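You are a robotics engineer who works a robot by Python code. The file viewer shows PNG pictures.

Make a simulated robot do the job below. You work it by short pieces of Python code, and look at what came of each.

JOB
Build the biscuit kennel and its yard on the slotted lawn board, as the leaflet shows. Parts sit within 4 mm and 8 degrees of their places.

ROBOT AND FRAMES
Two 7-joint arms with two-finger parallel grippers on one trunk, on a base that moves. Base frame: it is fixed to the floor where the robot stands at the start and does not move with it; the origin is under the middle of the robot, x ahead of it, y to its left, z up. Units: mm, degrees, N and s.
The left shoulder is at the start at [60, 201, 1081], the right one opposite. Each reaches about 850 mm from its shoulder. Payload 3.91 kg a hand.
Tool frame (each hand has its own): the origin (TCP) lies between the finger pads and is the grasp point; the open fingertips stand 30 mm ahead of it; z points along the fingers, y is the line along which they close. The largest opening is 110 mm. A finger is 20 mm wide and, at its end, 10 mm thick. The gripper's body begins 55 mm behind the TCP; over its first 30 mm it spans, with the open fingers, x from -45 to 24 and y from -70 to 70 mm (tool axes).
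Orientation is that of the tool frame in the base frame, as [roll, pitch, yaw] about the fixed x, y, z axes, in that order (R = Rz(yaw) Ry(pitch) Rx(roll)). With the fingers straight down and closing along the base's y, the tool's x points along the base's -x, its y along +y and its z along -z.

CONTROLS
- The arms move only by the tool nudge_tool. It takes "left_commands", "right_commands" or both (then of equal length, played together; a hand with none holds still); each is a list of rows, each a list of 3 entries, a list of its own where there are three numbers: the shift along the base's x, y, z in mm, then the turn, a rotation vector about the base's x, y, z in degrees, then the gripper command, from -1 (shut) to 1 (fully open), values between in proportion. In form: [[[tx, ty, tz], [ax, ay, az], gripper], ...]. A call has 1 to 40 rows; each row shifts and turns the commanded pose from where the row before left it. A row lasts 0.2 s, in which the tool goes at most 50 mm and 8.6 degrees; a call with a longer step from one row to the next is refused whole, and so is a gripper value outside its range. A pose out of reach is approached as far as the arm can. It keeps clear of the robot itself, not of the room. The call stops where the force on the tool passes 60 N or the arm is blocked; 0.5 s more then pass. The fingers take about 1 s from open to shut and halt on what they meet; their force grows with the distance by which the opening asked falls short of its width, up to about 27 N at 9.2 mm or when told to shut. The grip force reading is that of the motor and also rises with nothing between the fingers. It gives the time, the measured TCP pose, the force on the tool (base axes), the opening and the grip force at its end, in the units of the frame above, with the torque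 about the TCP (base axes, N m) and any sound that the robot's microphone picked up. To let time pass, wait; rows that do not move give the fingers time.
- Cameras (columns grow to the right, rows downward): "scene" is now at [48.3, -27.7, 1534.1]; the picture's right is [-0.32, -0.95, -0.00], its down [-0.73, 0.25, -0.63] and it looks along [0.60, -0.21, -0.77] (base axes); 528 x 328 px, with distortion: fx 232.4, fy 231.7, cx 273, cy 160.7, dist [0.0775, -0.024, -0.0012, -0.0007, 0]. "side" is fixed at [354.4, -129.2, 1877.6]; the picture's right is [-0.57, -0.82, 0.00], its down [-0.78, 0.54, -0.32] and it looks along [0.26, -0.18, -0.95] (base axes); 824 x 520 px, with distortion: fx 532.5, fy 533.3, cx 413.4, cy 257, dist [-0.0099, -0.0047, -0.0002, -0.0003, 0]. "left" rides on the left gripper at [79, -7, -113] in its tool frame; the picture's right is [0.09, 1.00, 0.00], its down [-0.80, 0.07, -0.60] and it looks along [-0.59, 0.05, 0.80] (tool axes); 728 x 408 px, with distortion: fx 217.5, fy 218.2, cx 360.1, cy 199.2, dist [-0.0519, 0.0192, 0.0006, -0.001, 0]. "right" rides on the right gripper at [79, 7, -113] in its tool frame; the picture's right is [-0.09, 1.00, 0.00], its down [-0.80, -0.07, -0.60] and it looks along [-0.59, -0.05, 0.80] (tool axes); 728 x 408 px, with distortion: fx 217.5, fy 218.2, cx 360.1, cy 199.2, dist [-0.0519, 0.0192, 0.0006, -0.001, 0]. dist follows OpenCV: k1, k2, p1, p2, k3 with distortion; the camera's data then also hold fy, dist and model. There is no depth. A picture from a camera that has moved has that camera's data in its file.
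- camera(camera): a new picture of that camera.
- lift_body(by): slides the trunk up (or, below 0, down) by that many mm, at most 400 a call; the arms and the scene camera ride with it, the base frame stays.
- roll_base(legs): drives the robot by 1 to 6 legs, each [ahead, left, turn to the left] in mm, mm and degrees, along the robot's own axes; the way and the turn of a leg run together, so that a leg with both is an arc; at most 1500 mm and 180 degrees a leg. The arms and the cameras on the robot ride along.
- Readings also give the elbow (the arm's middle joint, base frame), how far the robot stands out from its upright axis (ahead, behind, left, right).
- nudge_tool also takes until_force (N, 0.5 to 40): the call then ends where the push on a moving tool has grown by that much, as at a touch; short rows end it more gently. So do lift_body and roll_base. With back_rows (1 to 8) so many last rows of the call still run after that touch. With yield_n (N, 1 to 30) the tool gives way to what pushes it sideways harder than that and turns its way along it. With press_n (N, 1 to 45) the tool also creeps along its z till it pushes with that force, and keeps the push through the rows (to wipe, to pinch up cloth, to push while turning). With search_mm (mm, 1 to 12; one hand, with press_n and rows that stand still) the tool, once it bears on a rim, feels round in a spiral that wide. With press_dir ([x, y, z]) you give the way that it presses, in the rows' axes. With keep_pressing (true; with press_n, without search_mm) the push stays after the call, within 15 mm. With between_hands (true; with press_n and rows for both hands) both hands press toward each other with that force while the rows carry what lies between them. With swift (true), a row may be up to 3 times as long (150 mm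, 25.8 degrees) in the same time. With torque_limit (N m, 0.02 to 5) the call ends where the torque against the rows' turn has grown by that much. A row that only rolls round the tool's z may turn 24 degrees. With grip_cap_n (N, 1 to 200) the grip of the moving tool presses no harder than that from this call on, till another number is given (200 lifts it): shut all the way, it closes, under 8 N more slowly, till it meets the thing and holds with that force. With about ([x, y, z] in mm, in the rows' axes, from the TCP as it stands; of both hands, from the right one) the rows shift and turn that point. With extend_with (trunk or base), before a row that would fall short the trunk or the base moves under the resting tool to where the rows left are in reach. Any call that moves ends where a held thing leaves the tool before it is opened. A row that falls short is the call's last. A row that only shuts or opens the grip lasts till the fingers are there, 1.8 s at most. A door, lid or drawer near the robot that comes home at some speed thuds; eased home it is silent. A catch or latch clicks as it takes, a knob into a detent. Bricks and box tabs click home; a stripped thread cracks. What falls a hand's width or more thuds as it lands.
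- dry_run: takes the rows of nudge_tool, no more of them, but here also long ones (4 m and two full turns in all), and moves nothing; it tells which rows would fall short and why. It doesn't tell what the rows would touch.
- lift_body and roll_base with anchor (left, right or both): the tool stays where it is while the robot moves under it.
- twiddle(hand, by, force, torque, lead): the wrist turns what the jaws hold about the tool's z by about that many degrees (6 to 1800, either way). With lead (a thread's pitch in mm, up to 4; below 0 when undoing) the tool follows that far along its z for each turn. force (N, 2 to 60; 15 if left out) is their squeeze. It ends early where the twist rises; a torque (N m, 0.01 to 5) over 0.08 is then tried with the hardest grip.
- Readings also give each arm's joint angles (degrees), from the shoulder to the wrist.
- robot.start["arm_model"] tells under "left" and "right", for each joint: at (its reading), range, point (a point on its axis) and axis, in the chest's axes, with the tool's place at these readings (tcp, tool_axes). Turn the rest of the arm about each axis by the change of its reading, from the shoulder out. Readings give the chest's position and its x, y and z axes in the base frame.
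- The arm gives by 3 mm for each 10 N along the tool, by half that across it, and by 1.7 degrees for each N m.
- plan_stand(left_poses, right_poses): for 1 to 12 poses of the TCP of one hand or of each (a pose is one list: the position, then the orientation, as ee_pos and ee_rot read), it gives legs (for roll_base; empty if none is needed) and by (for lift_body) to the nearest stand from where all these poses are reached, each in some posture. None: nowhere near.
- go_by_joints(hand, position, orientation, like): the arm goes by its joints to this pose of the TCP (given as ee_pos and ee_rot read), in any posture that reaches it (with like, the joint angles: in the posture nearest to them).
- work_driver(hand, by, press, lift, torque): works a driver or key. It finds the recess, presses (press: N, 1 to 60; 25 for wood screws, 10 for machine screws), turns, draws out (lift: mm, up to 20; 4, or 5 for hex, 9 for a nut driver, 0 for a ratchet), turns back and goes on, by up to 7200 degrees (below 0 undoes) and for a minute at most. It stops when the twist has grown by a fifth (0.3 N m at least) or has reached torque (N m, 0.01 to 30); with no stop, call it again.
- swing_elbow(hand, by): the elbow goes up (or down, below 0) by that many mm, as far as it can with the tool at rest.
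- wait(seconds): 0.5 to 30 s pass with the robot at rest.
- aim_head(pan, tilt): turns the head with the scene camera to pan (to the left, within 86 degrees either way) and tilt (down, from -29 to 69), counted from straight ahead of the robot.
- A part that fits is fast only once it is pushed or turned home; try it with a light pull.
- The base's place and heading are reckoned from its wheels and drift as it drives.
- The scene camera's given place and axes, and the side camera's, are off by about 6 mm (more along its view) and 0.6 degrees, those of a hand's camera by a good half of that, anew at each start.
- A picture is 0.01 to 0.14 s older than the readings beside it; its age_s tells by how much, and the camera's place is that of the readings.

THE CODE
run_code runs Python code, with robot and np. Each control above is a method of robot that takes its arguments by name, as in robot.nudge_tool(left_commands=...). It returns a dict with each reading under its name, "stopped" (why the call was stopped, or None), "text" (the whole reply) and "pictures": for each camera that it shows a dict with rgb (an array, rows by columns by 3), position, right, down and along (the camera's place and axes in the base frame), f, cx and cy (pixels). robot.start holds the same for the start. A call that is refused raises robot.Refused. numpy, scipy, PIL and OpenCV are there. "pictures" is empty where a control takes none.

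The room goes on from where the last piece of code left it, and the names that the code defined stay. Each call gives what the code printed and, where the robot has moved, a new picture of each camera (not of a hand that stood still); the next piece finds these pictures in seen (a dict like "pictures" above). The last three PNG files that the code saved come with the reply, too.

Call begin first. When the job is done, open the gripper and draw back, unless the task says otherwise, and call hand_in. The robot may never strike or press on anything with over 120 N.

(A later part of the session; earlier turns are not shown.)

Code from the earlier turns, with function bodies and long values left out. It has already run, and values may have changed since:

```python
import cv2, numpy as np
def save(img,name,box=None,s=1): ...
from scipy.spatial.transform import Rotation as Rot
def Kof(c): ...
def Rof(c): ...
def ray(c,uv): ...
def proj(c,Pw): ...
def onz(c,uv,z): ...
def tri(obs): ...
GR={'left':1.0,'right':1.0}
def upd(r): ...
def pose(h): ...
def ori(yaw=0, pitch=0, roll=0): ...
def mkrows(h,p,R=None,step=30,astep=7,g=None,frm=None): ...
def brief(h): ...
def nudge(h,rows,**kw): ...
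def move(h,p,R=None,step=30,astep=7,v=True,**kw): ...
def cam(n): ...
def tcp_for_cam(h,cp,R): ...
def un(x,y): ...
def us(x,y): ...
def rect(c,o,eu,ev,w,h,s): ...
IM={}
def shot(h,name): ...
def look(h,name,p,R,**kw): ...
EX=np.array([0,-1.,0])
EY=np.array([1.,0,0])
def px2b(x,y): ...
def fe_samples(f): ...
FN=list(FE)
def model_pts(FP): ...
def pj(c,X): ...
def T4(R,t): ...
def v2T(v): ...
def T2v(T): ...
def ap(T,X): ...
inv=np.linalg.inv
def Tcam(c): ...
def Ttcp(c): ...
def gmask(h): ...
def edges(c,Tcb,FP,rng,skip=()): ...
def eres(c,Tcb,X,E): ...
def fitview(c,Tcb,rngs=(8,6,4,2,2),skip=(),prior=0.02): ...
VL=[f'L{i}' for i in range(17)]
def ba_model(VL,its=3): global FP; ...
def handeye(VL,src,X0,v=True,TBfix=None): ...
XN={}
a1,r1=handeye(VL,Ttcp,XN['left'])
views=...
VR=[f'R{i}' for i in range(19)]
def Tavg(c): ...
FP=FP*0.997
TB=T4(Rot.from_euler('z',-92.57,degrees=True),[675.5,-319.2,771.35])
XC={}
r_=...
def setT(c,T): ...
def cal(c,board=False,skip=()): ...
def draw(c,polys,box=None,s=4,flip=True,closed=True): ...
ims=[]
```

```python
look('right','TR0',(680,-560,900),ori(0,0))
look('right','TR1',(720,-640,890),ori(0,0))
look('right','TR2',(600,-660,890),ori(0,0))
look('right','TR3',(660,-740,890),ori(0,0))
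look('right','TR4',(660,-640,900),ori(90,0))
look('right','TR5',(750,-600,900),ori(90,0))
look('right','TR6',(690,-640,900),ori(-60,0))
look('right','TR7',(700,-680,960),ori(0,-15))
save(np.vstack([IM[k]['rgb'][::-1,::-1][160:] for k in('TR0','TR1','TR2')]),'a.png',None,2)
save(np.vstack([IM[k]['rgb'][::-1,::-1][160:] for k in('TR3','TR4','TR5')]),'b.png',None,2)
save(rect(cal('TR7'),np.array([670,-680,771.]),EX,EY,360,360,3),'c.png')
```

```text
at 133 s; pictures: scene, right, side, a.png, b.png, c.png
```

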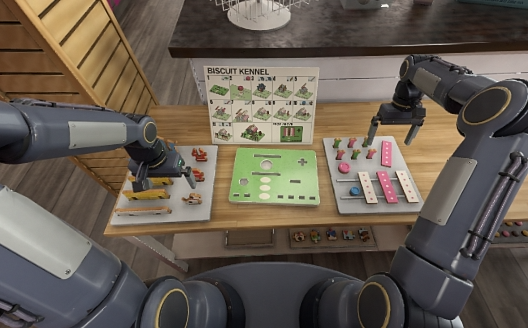

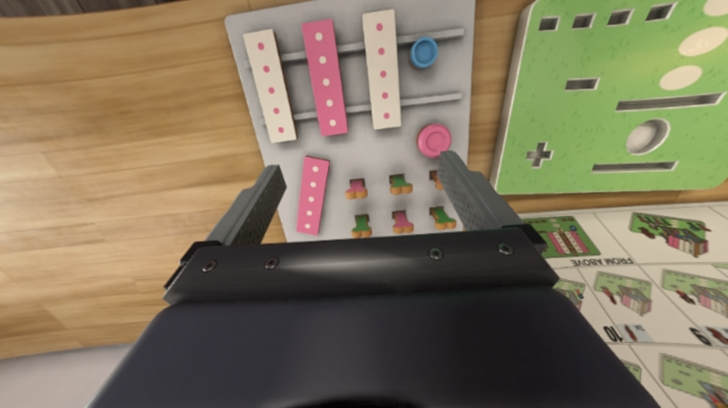

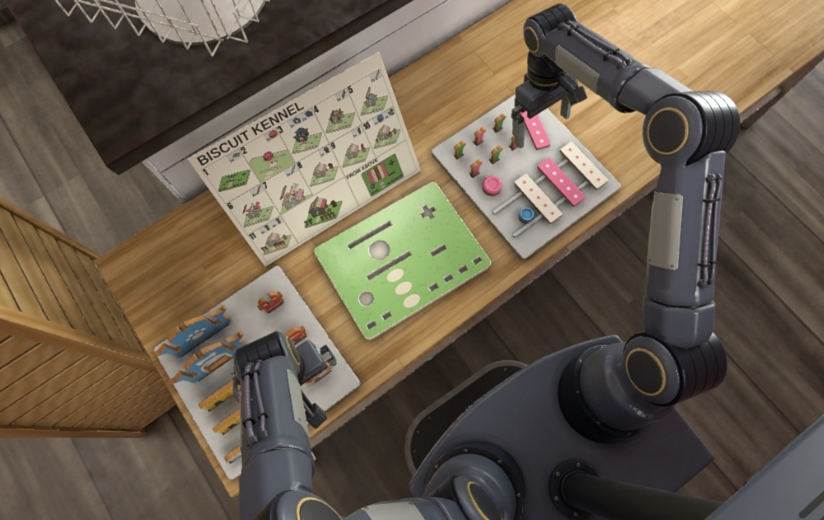

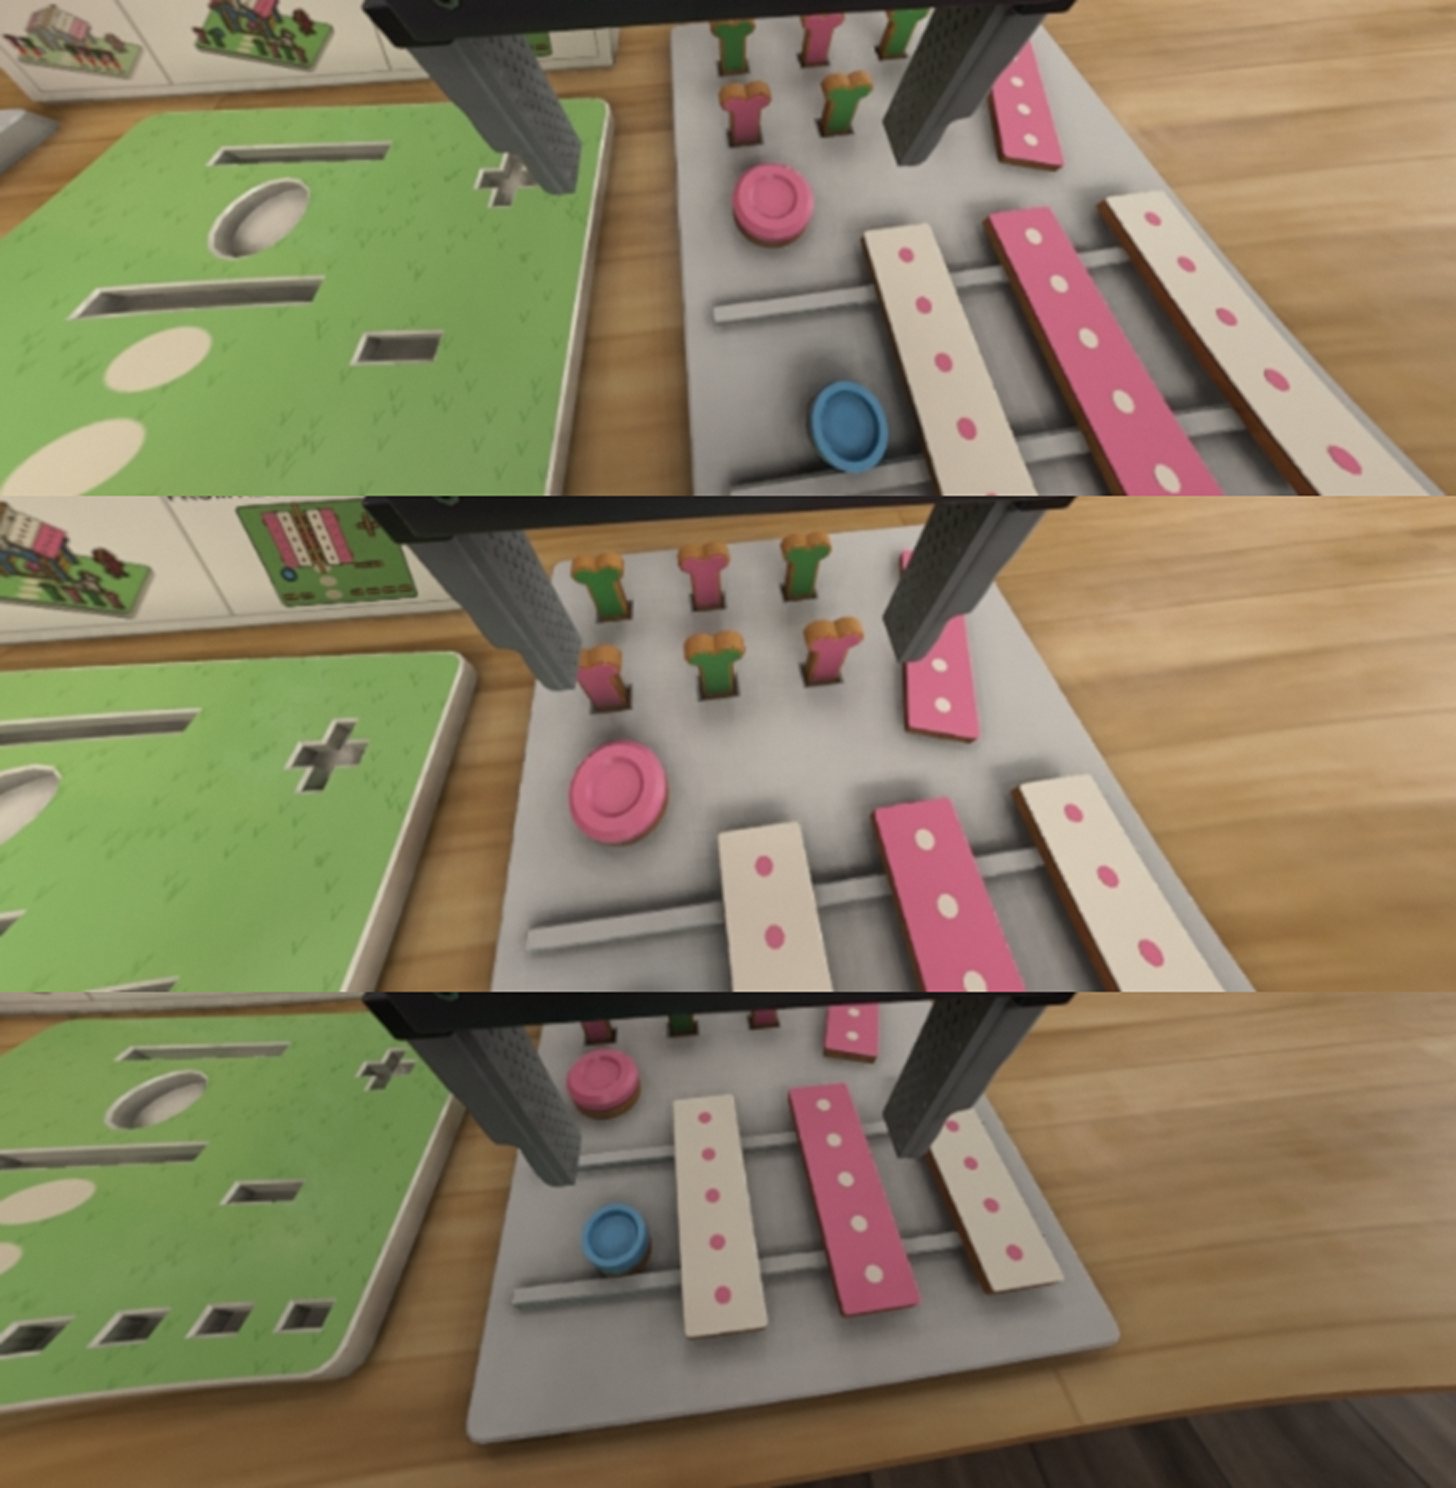

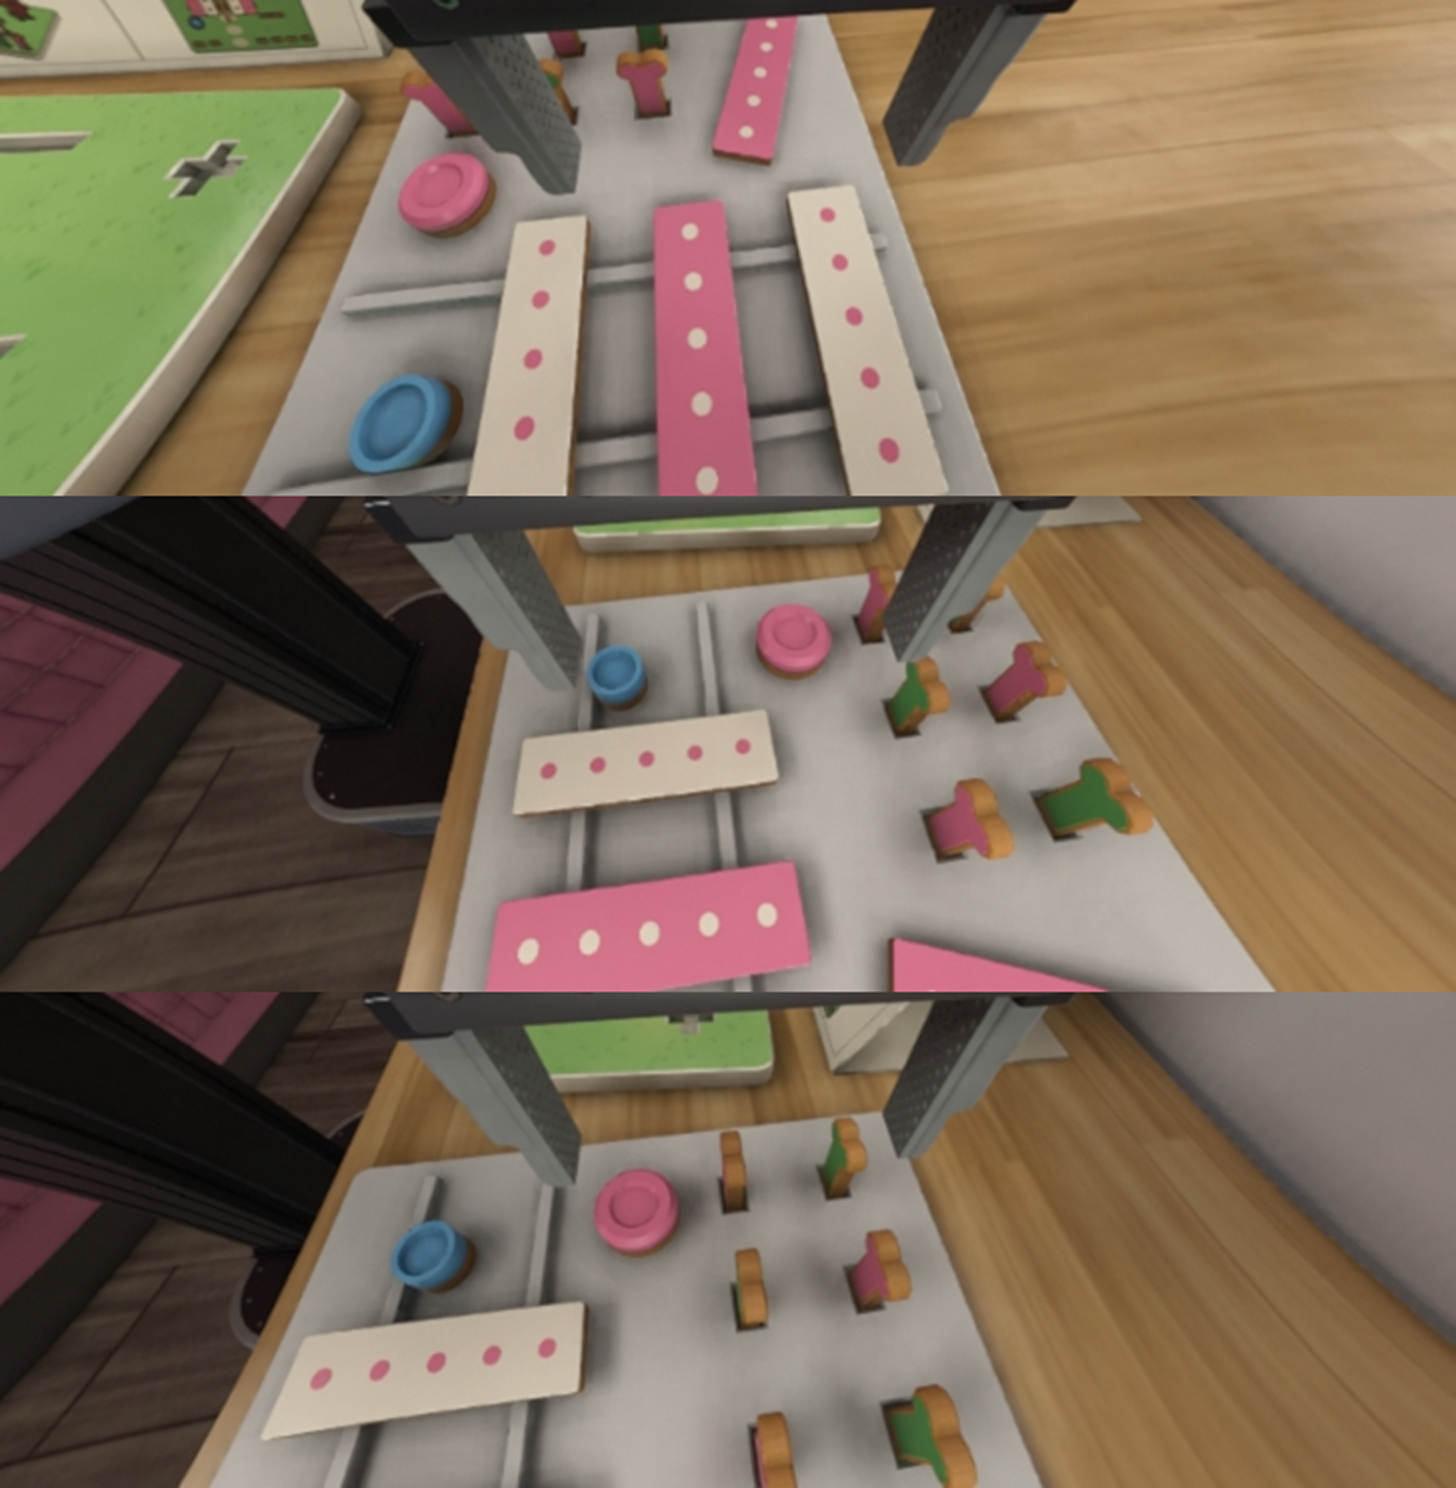

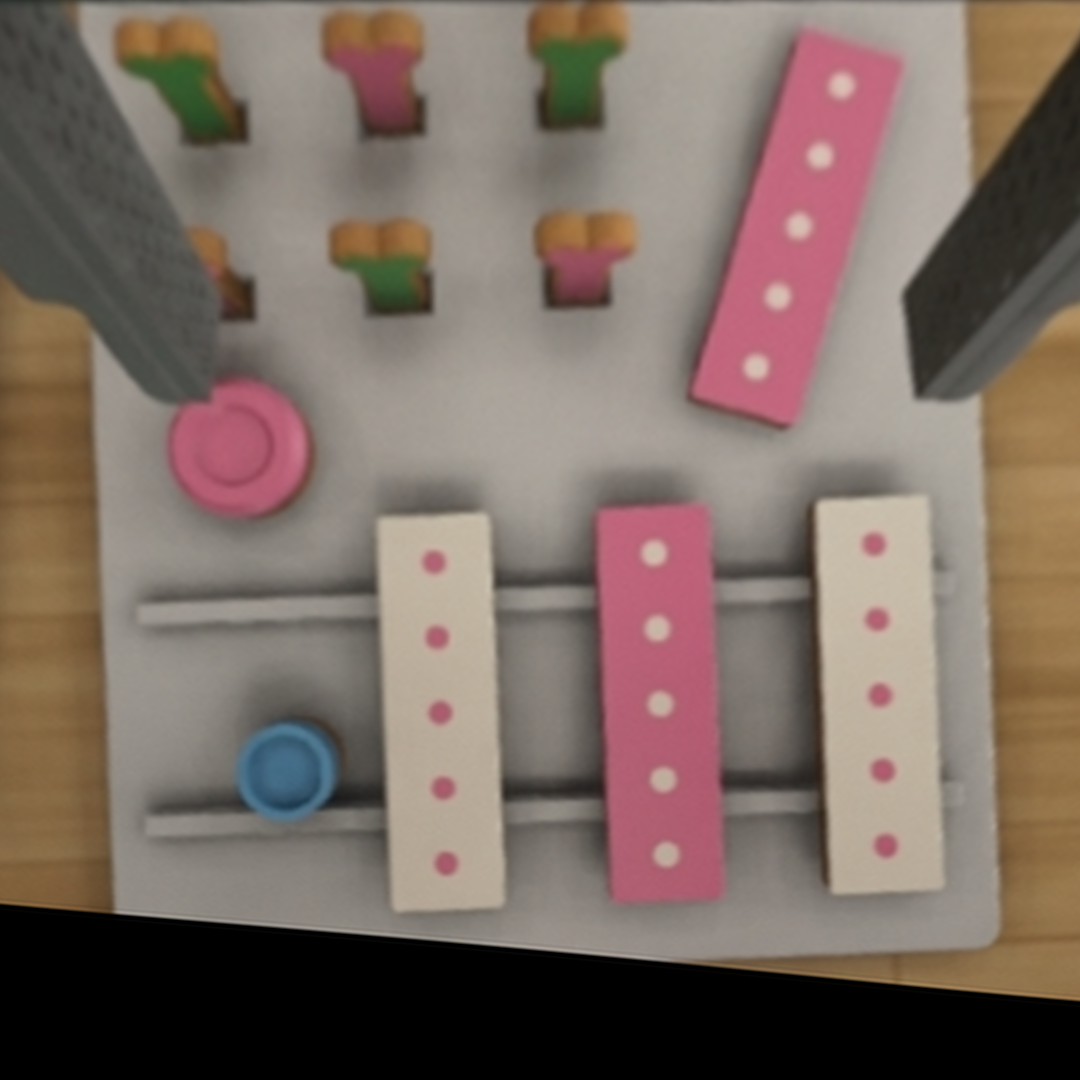

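```python
def fl(x,y,row=0,y0=160,s=2):  # from flipped, stacked, enlarged picture to pixel
    y=y-row*(408-y0)*s
    return (727-((x+.5)/s-.5),407-(y0+(y+.5)/s-.5))
CT={k:cal(k) for k in IM if k.startswith('TR')}
def T_(lst): return tri([(CT[k],fl(x,y,{'TR0':0,'TR1':1,'TR2':2,'TR3':0,'TR4':1,'TR5':2}[k])) for k,x,y in lst])
print('cush',T_([('TR0',773,197),('TR1',616,786),('TR2',601,1075),('TR3',440,186),('TR4',794,633),('TR5',635,1206)]))
print('bowl',T_([('TR0',849,426),('TR2',615,1238),('TR3',401,424),('TR4',616,672),('TR5',428,1254)]))
print('w1 far',T_([('TR0',906,255),('TR1',764,866),('TR2',704,1118),('TR3',547,247),('TR4',743,746),('TR5',547,1348)]))
print('w1 near',T_([('TR2',723,1295),('TR4',548,771),('TR5',321,1378)]))
print('p1 far',T_([('TR0',1033,236),('TR1',925,840),('TR2',823,1105),('TR3',689,231),('TR4',767,914)]))
print('p1 near',T_([('TR0',1167,478),('TR2',873,1274),('TR3',707,481),('TR4',528,951)]))
print('w2 far',T_([('TR0',1152,218),('TR1',1074,813),('TR3',827,215)]))
print('w2 near',T_([('TR0',1345,460),('TR2',1014,1252)]))
print('p2 near',T_([('TR0',1031,140),('TR1',942,705),('TR2',852,1036),('TR3',746,132)]))
print('bone slot',T_([('TR0',838,128),('TR1',718,687),('TR5',749,1317)]))
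def grid(im,w,h,s,d=10):
    im=im.copy();H,W=im.shape[:2];o=im.copy()
    for x in np.arange(-(w//2//d)*d,w/2,d): cv2.line(o,(int(W/2+x*s),0),(int(W/2+x*s),H),(255,0,0) if x==0 else (0,255,255),1)
    for y in np.arange(-(h//2//d)*d,h/2,d): cv2.line(o,(0,int(H/2+y*s)),(W,int(H/2+y*s)),(255,0,0) if y==0 else (0,255,255),1)
    return cv2.addWeighted(im,.6,o,.4,0)
def mv(cs,o,w=70,h=70,s=6,eu=EX,ev=EY,nc=3,d=10):
    ims=[grid(rect(c,np.array(o,float),np.array(eu,float),np.array(ev,float),w,h,s),w,h,s,d) for c in cs]
    while len(ims)%nc: ims.append(ims[0]*0)
    return np.vstack([np.hstack(ims[i:i+nc]) for i in range(0,len(ims),nc)])
```

```text
cush (array([ 698.62, -583.03,  785.98]), [0.3, 0.6, 1.3, 1.7, 0.2, 0.5])
bowl (array([ 595.12, -599.82,  786.03]), [1.1, 1.3, 1.2, 1.3, 0.8])
w1 far (array([ 661.68, -646.  ,  784.97]), [0.5, 0.7, 1.3, 1.4, 0.8, 0.5])
w1 near (array([ 564.98, -649.71,  783.91]), [0.9, 0.9, 0.0])
p1 far (array([ 664.15, -715.79,  785.78]), [0.1, 0.9, 1.4, 1.3, 1.0])
p1 near (array([ 568.22, -719.51,  785.52]), [0.8, 1.4, 1.1, 0.9])
w2 far (array([ 667.11, -785.23,  786.91]), [0.5, 0.8, 0.2])
w2 near (array([ 570.68, -790.76,  784.4 ]), [0.5, 0.4])
p2 near (array([ 725.26, -750.72,  777.38]), [0.3, 0.4, 1.1, 1.2])
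bone slot (array([ 753.76, -635.82,  763.35]), [0.4, 2.2, 2.2])
at 133 s; pictures: none, as the robot has not moved
```

```python
cs=[CT[f'TR{i}'] for i in range(8)]+[cal('L3')]
save(mv(cs,(698.6,-583,786),70,70,6),'a.png')
save(mv(cs,(754,-636,768),70,70,6),'b.png')
```

```text
at 133 s; pictures: a.png, b.png
```

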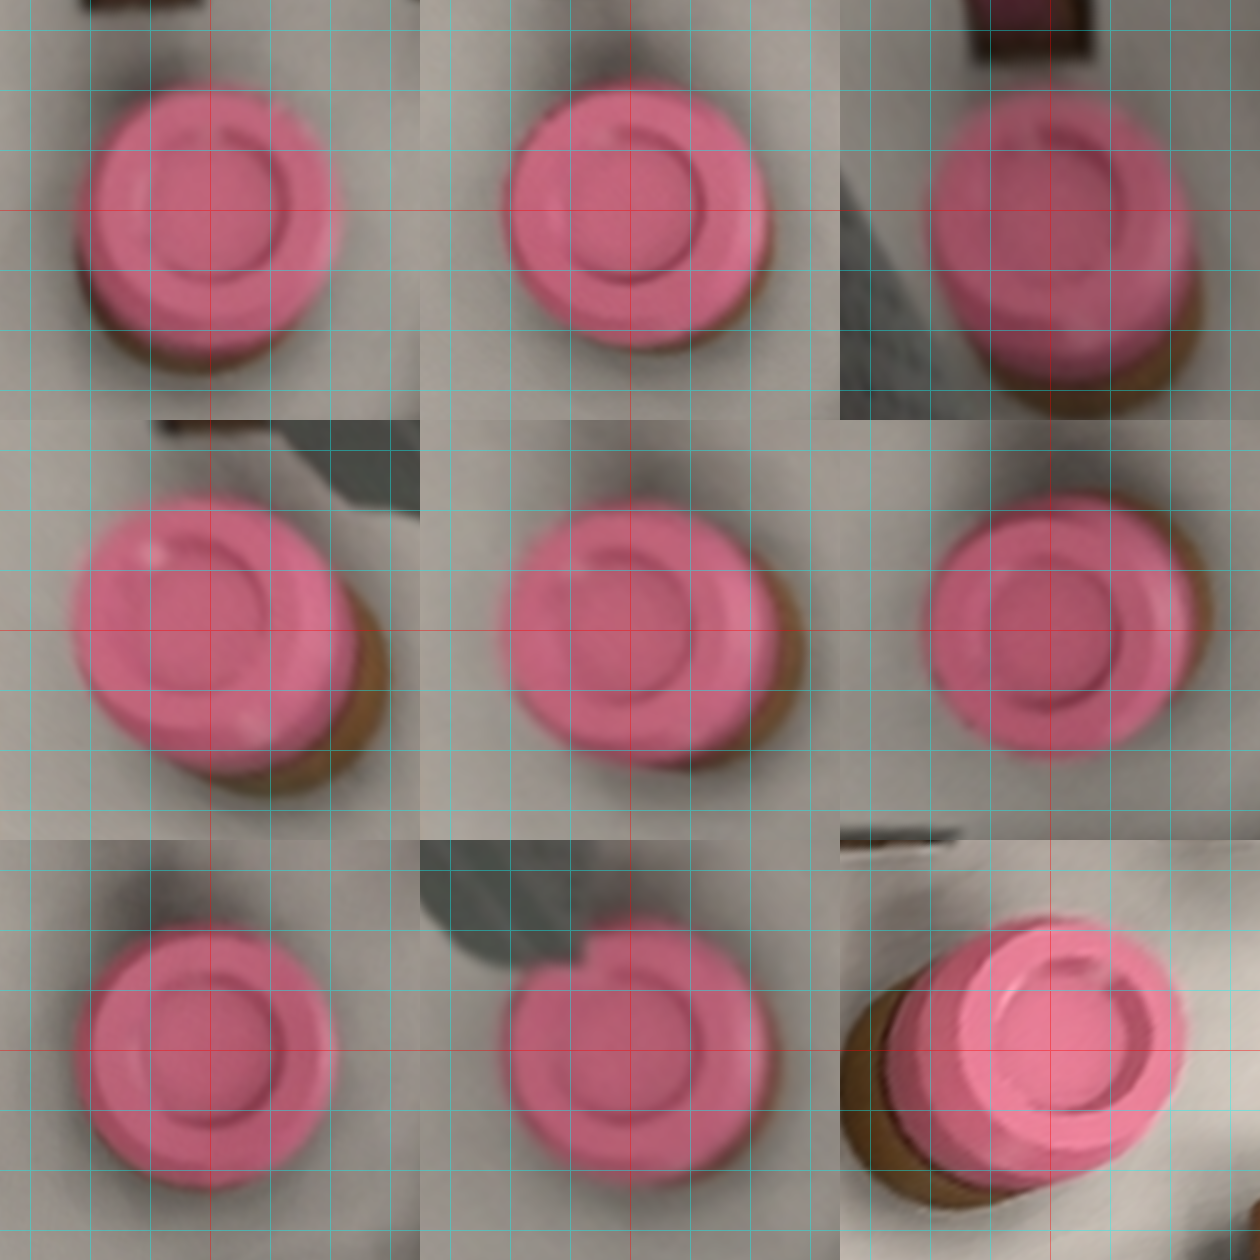

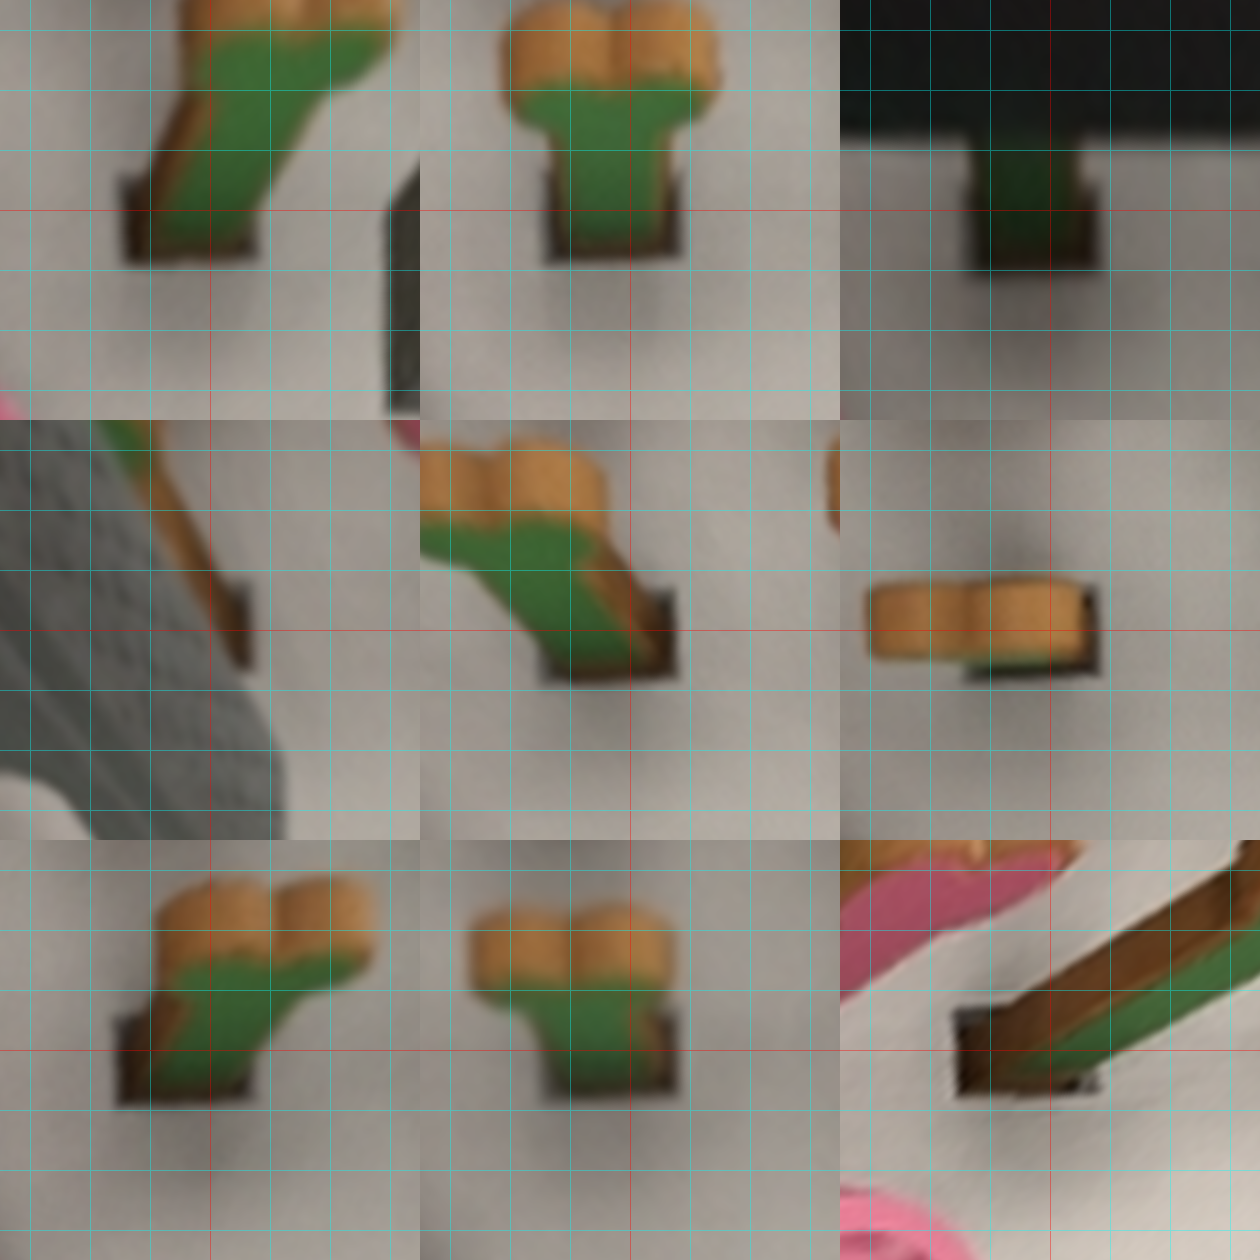

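```python
FD={k:FP[i] for i,k in enumerate(FN)}
def B(u,v,w=0): return ap(TB,[u,v,w])
BU,BV=TB[:3,0],TB[:3,1]
def calb(k):
    c=IM[k];T=TB@inv(c['Tcb']);return setT(c,T)
cs=[calb(k) for k in('L1','L2','L3','L4','L8','L9','L13','L14')]+[cal('TL1')]
save(mv(cs,B(*FD['cush'][:2],-9),70,70,6,BU,BV),'a.png')
save(mv(cs,B(*FD['bowl'][:2],-9),60,60,7,BU,BV),'b.png')
for k in FD: print(k,FD[k],B(*FD[k][:2]))
```

```text
cush [-35.37  40.38  24.45  24.49] [ 717.42 -285.67  771.35]
front [-35.36  -1.65  56.34   7.29] [ 675.44 -283.8   771.35]
back [-35.44  82.49  56.39   7.32] [ 759.49 -287.49  771.35]
e1 [-35.54 -28.61  19.41  12.33] [ 648.52 -282.41  771.35]
e2 [-35.53 -62.26  19.37  12.13] [ 614.89 -280.92  771.35]
e3 [-35.48 -95.74  19.37  12.13] [ 581.44 -279.46  771.35]
bowl [-115.47  -39.77   17.47   17.45] [ 640.95 -202.06  771.35]
dog [ 74.75 -29.67  20.33   7.31] [ 642.51 -392.54  771.35]
cross [104.74  60.39  19.31   7.29] [ 731.13 -426.54  771.35]
f0 [-135.54  -94.83   11.33    7.27] [ 586.85 -179.55  771.35]
f1 [-97.39 -94.8   11.33   7.27] [ 585.16 -217.65  771.35]
f2 [ 20.73 -94.74  11.36   7.31] [ 579.93 -335.66  771.35]
f3 [ 58.77 -94.67  11.3    7.26] [ 578.29 -373.67  771.35]
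f4 [ 96.72 -94.66  11.27   7.26] [ 576.6  -411.57  771.35]
f5 [134.68 -94.64  11.32   7.31] [ 574.92 -449.51  771.35]
at 133 s; pictures: a.png, b.png
```

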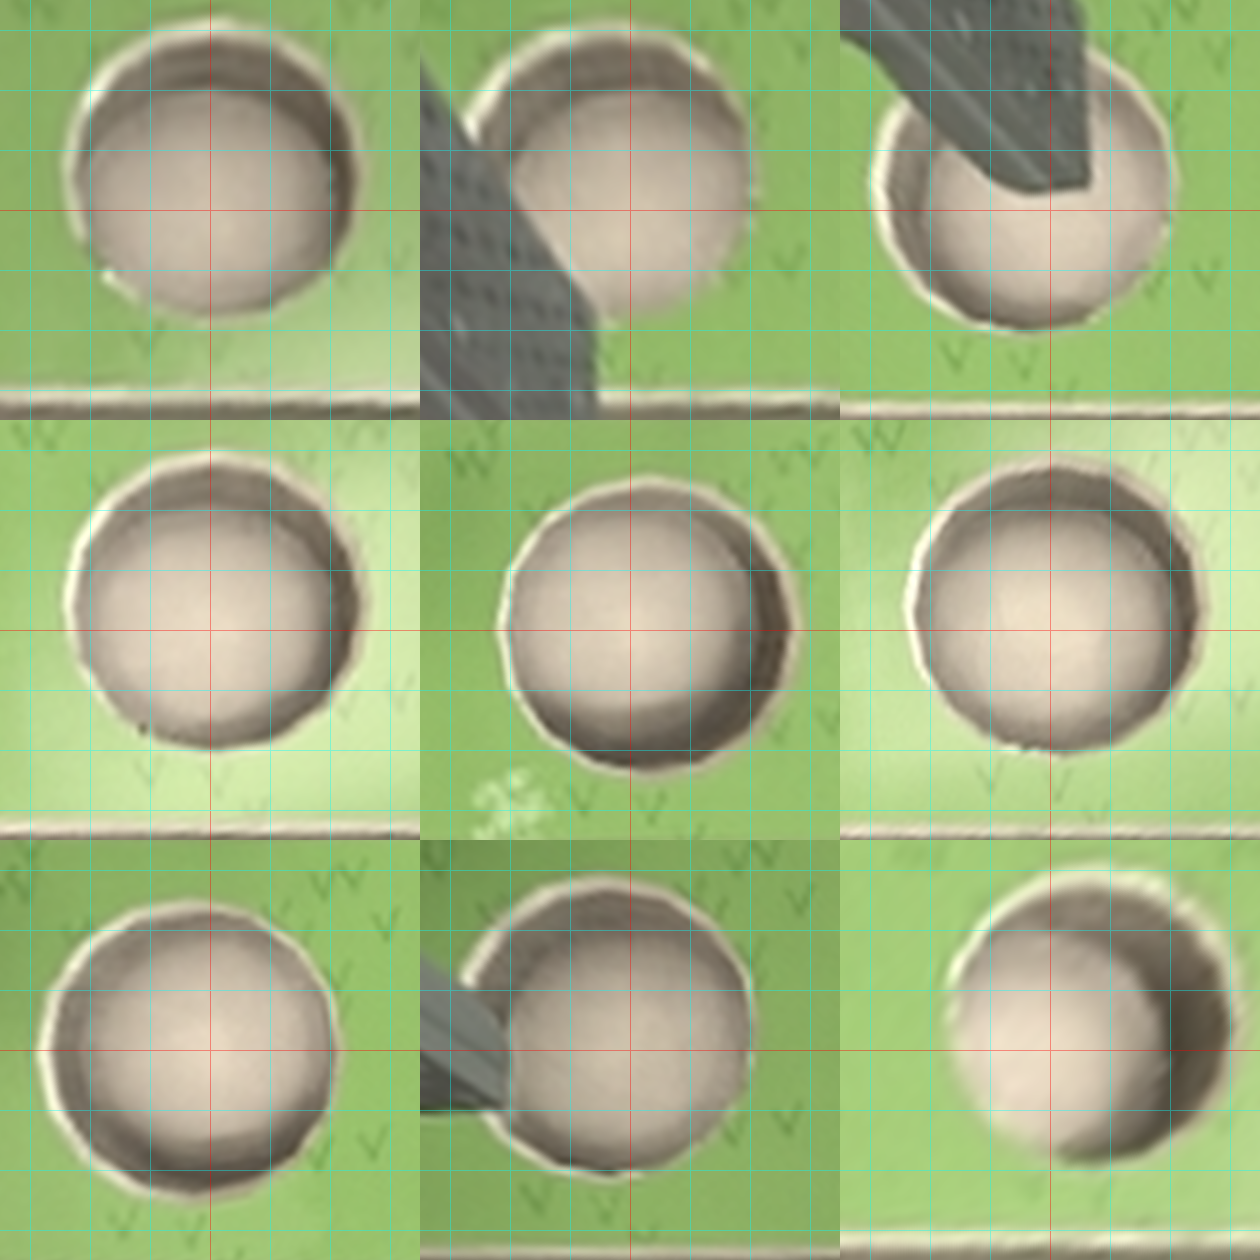

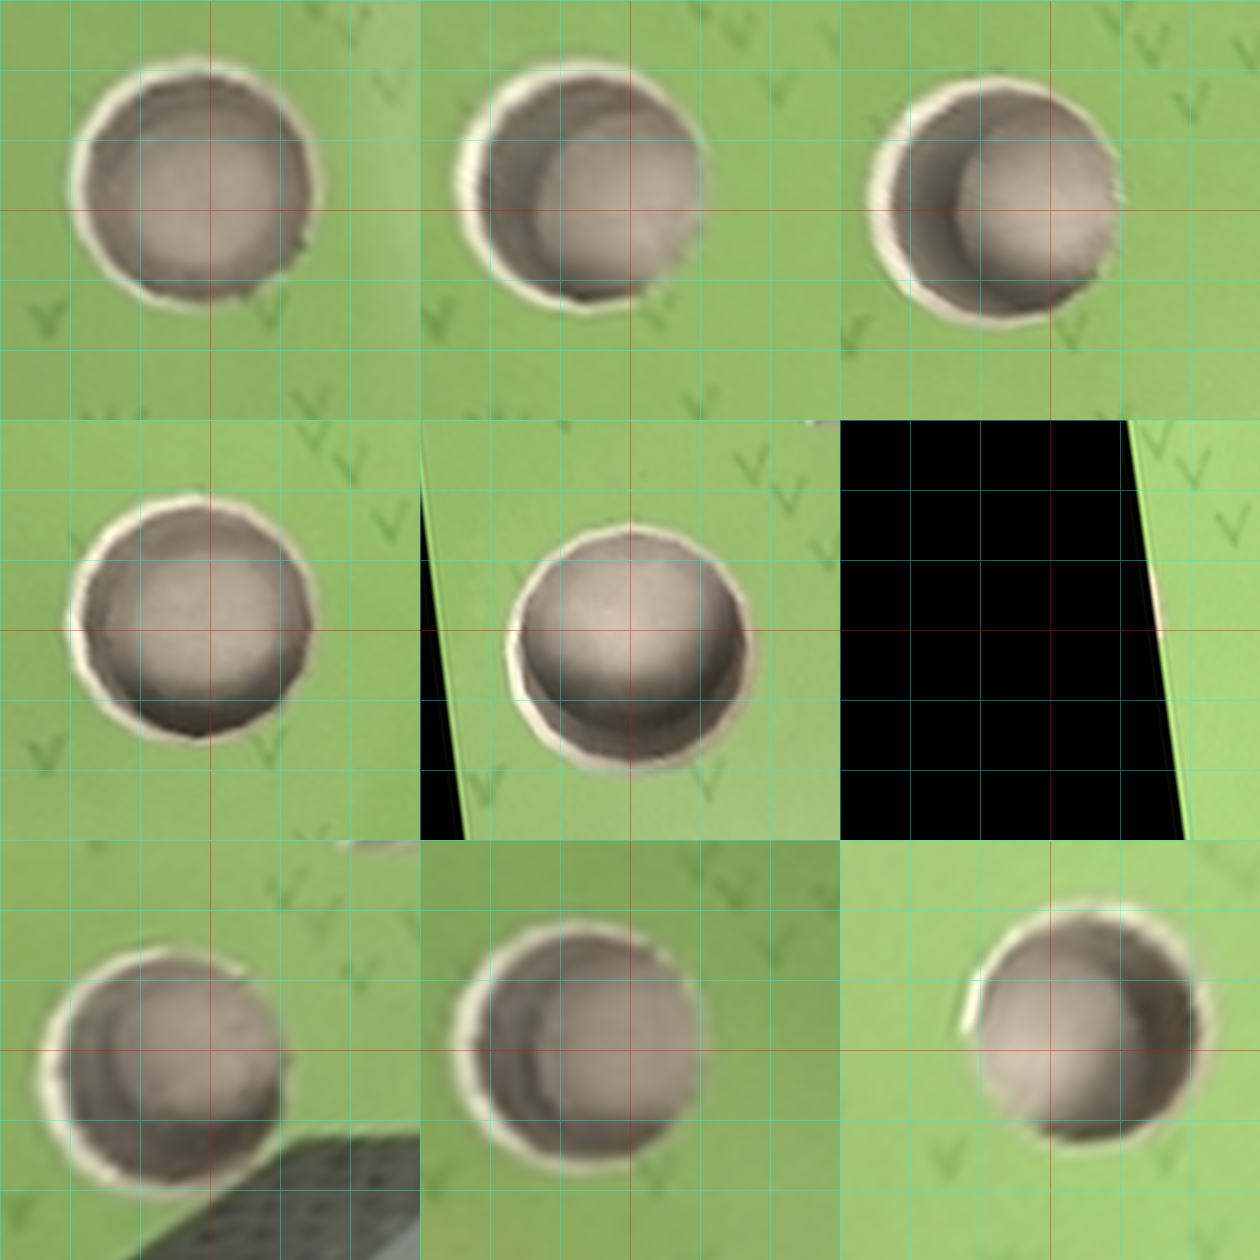

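```python
def setgrip(h,w,cap=None):
    GR[h]=float(np.clip(w/55-1,-1,1))
    kw={} if cap is None else {'grip_cap_n':cap}
    r=nudge(h,[[[0,0,0],[0,0,0],GR[h]]],**kw); return r
def est(h,name='_',board=False,skip=()):
    upd(robot.wait(seconds=0.5));c=shot(h,name);return cal(c,board,skip)
def delta(h,d,rv=(0,0,0),step=10,**kw):
    d=np.array(d,float);rv=np.array(rv,float)
    n=int(max(1,np.ceil(np.linalg.norm(d)/step),np.ceil(np.linalg.norm(rv)/5)))
    return nudge(h,[[(d/n).tolist(),(rv/n).tolist(),GR[h]]]*n,**kw)
def fine(h,p,R,board=False,skip=(),tol=0.5,atol=0.25,its=3,name='_'):
    for i in range(its+1):
        c=est(h,name,board,skip);T=c['Tt'];d=np.array(p)-T[:3,3];rv=(R*Rot.from_matrix(T[:3,:3]).inv()).as_rotvec(degrees=True)
        print('  fine err',-d,-rv)
        if i==its or (np.linalg.norm(d[:2])<tol and abs(d[2])<1 and np.linalg.norm(rv)<atol): break
        delta(h,d,rv)
    return c
def circ(o,r,n=24): return np.array(o)+r*np.c_[np.cos(np.linspace(0,2*np.pi,n)),np.sin(np.linspace(0,2*np.pi,n)),np.zeros(n)]
h='right';YB=-2.57
setgrip(h,62)
pc=np.array([698.4,-582.8,0])
move(h,pc+[0,0,880],ori(YB))
move(h,pc+[0,0,830],ori(YB),step=15)
c=fine(h,pc+[0,0,830],ori(YB),tol=.8)
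save(mv([c],(698.4,-582.8,787),80,80,8,nc=1),'a.png')
print(brief(h))
```

```text
right p=[ 699.7 -584.5  880.8] rot=[-179.9    0.4  177.6] F=[-0.6 -0.2 -0.3] T=[-0.01, -0.01, 0.03] open=62.0 gf=0.1 err [ 1.3 -1.7  0.8]
right p=[ 697.7 -581.8  829.2] rot=[179.7  -0.1 177.6] F=[ 0.3 -0.2 -0.7] T=[0.03, -0.02, -0.01] open=62.0 gf=0.1 err [-0.7  1.  -0.8]
  fine err [-1.17  0.85 -0.9 ] [0.21 0.09 0.18]
  fine err [ 0.02 -0.26  0.5 ] [0.2  0.09 0.15]
  fine err [ 0.73  0.29 -0.14] [-0.32  0.13 -0.33]
  fine err [-0.37  0.43  0.79] [ 0.22 -0.34  0.09]
right p=[ 698.9 -582.2  830.1] rot=[179.7   0.4 177.5] F=[-0.1  0.2 -0.2] T=[0.0, 0.01, 0.04] open=62.0 gf=0.0
at 140 s; pictures: scene, right, side, a.png
```

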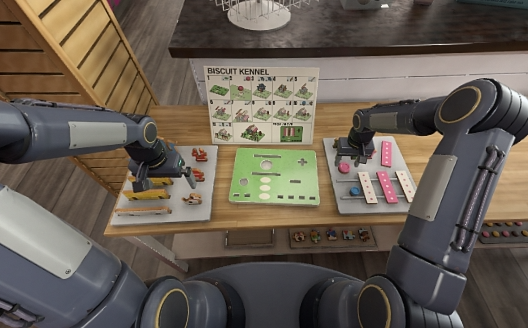

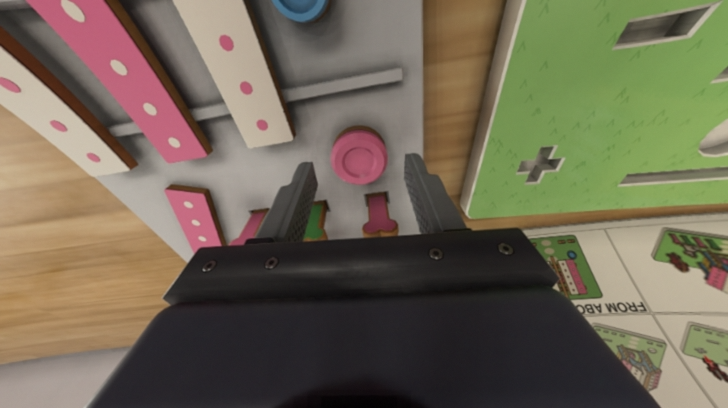

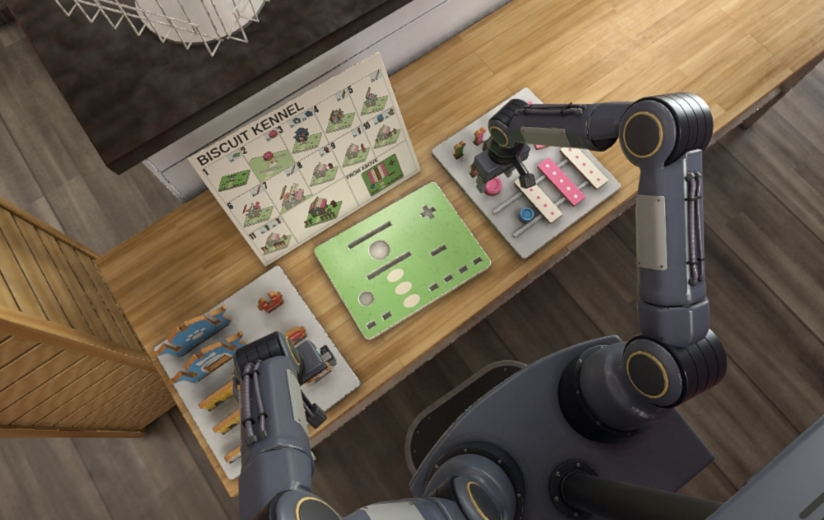

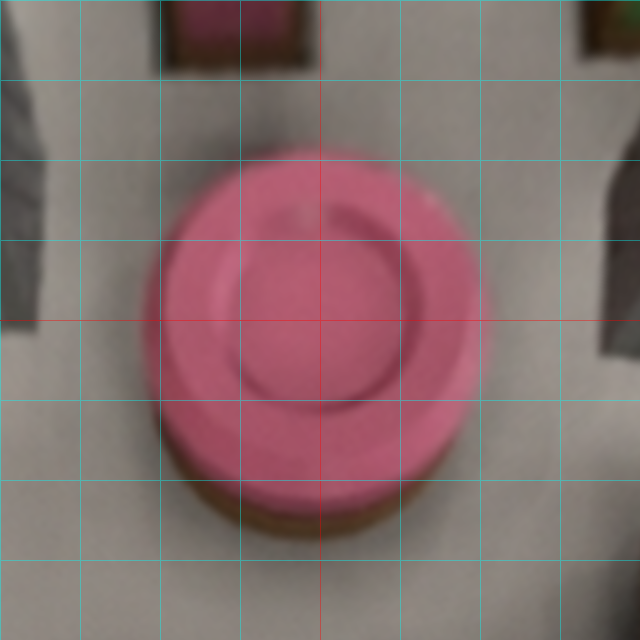

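```python
delta(h,[0.3,-0.3,808.5-830.8],step=6)
print(brief(h))
r=setgrip(h,0,cap=12); print(brief(h))
c=est(h,'cushgrip');print(c['Tt'][:3,3])
delta(h,[0,0,70],step=12)
c=est(h,'cushup');print(brief(h))
Tt=c['Tt']
save(mv([c],ap(Tt,[0,0,19]),80,80,8,Tt[:3,1]*-1,Tt[:3,0]*-1,nc=1),'a.png')
```

```text
right p=[ 697.3 -582.5  807.8] rot=[179.7   0.3 177.5] F=[-0.8  0.4 -0.9] T=[0.0, -0.02, -0.01] open=62.0 gf=0.0
right p=[ 696.9 -582.7  807.7] rot=[179.8   0.5 177.6] F=[-0.4 -0.6  1.7] T=[0.01, 0.04, 0.0] open=42.8 gf=9.7
[ 696.64 -583.36  807.9 ]
right p=[ 696.2 -582.2  877.2] rot=[179.8   0.4 177.7] F=[-0.2  0.5 -0.3] T=[0.0, 0.02, 0.0] open=42.8 gf=10.0
at 146 s; pictures: scene, right, side, a.png
```

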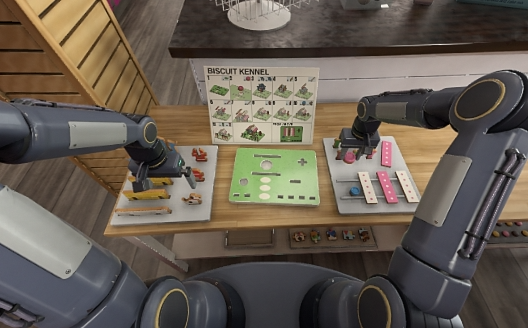

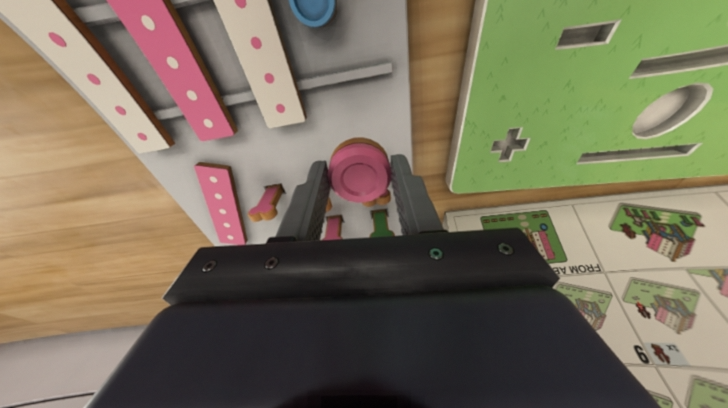

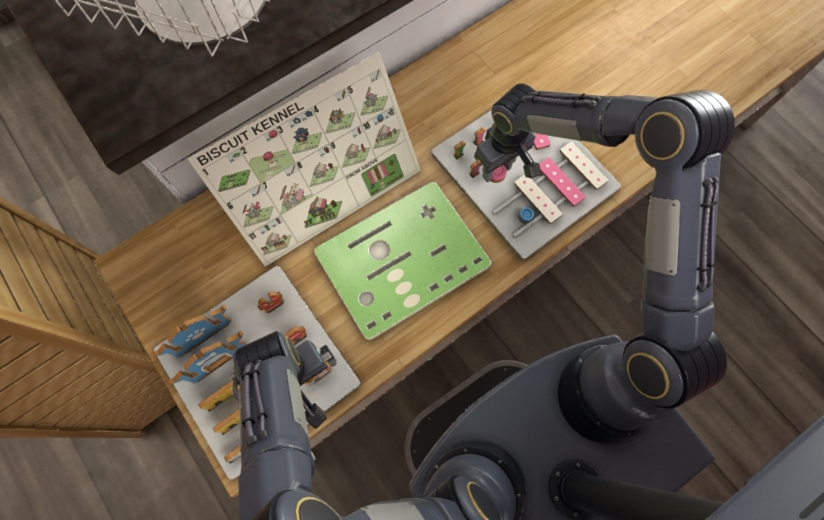

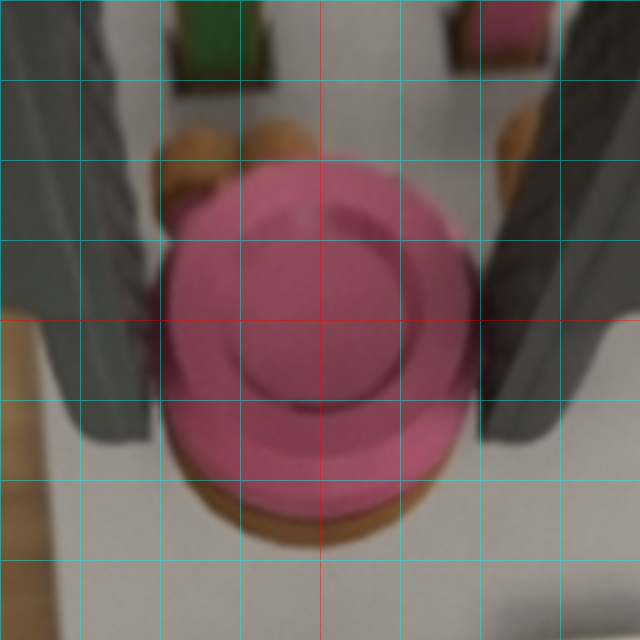

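```python
pt=B(*FD['cush'][:2])-1.5*BV
move(h,pt+[0,0,105],ori(YB))
move(h,pt+[0,0,47],ori(YB),step=12)
c=fine(h,pt+[0,0,47],ori(YB),board=True,skip=('cush',),atol=.5)
Tt=c['Tt']
save(draw(c,[circ(B(*FD['cush'][:2]),24.45),circ(B(*FD['cush'][:2],6.6),22)],s=10),'a.png')
```

```text
right p=[ 717.3 -286.1  875.4] rot=[-179.9    0.   177.3] F=[ 1.1 -0.4  0.1] T=[0.02, 0.03, 0.02] open=42.8 gf=10.5 err [ 1.37 -0.49 -0.95]
right p=[ 717.1 -284.6  818.8] rot=[-179.9   -0.1  177.3] F=[-0.1  1.  -0.6] T=[-0.01, -0.01, -0.02] open=42.8 gf=9.8 err [1.17 1.01 0.45]
pnp n 248 e 0.17 shift [-0.57 -0.19 -0.1 ] [ 0.02  0.04 -0.04]
  fine err [0.03 0.98 1.02] [-0.09  0.11 -0.18]
pnp n 243 e 0.17 shift [0.94 0.57 0.6 ] [ 0.01 -0.02 -0.01]
  fine err [ 0.42  0.72 -0.02] [-0.11  0.07 -0.19]
pnp n 249 e 0.17 shift [0.12 0.01 0.1 ] [-0.01  0.04 -0.02]
  fine err [ 0.33 -0.81  0.07] [0.35 0.13 0.32]
pnp n 251 e 0.18 shift [0.15 0.36 0.16] [ 0.02 -0.04 -0.02]
  fine err [ 0.19 -0.83  0.21] [-0.18  0.13 -0.18]
at 154 s; pictures: scene, right, side, a.png
```

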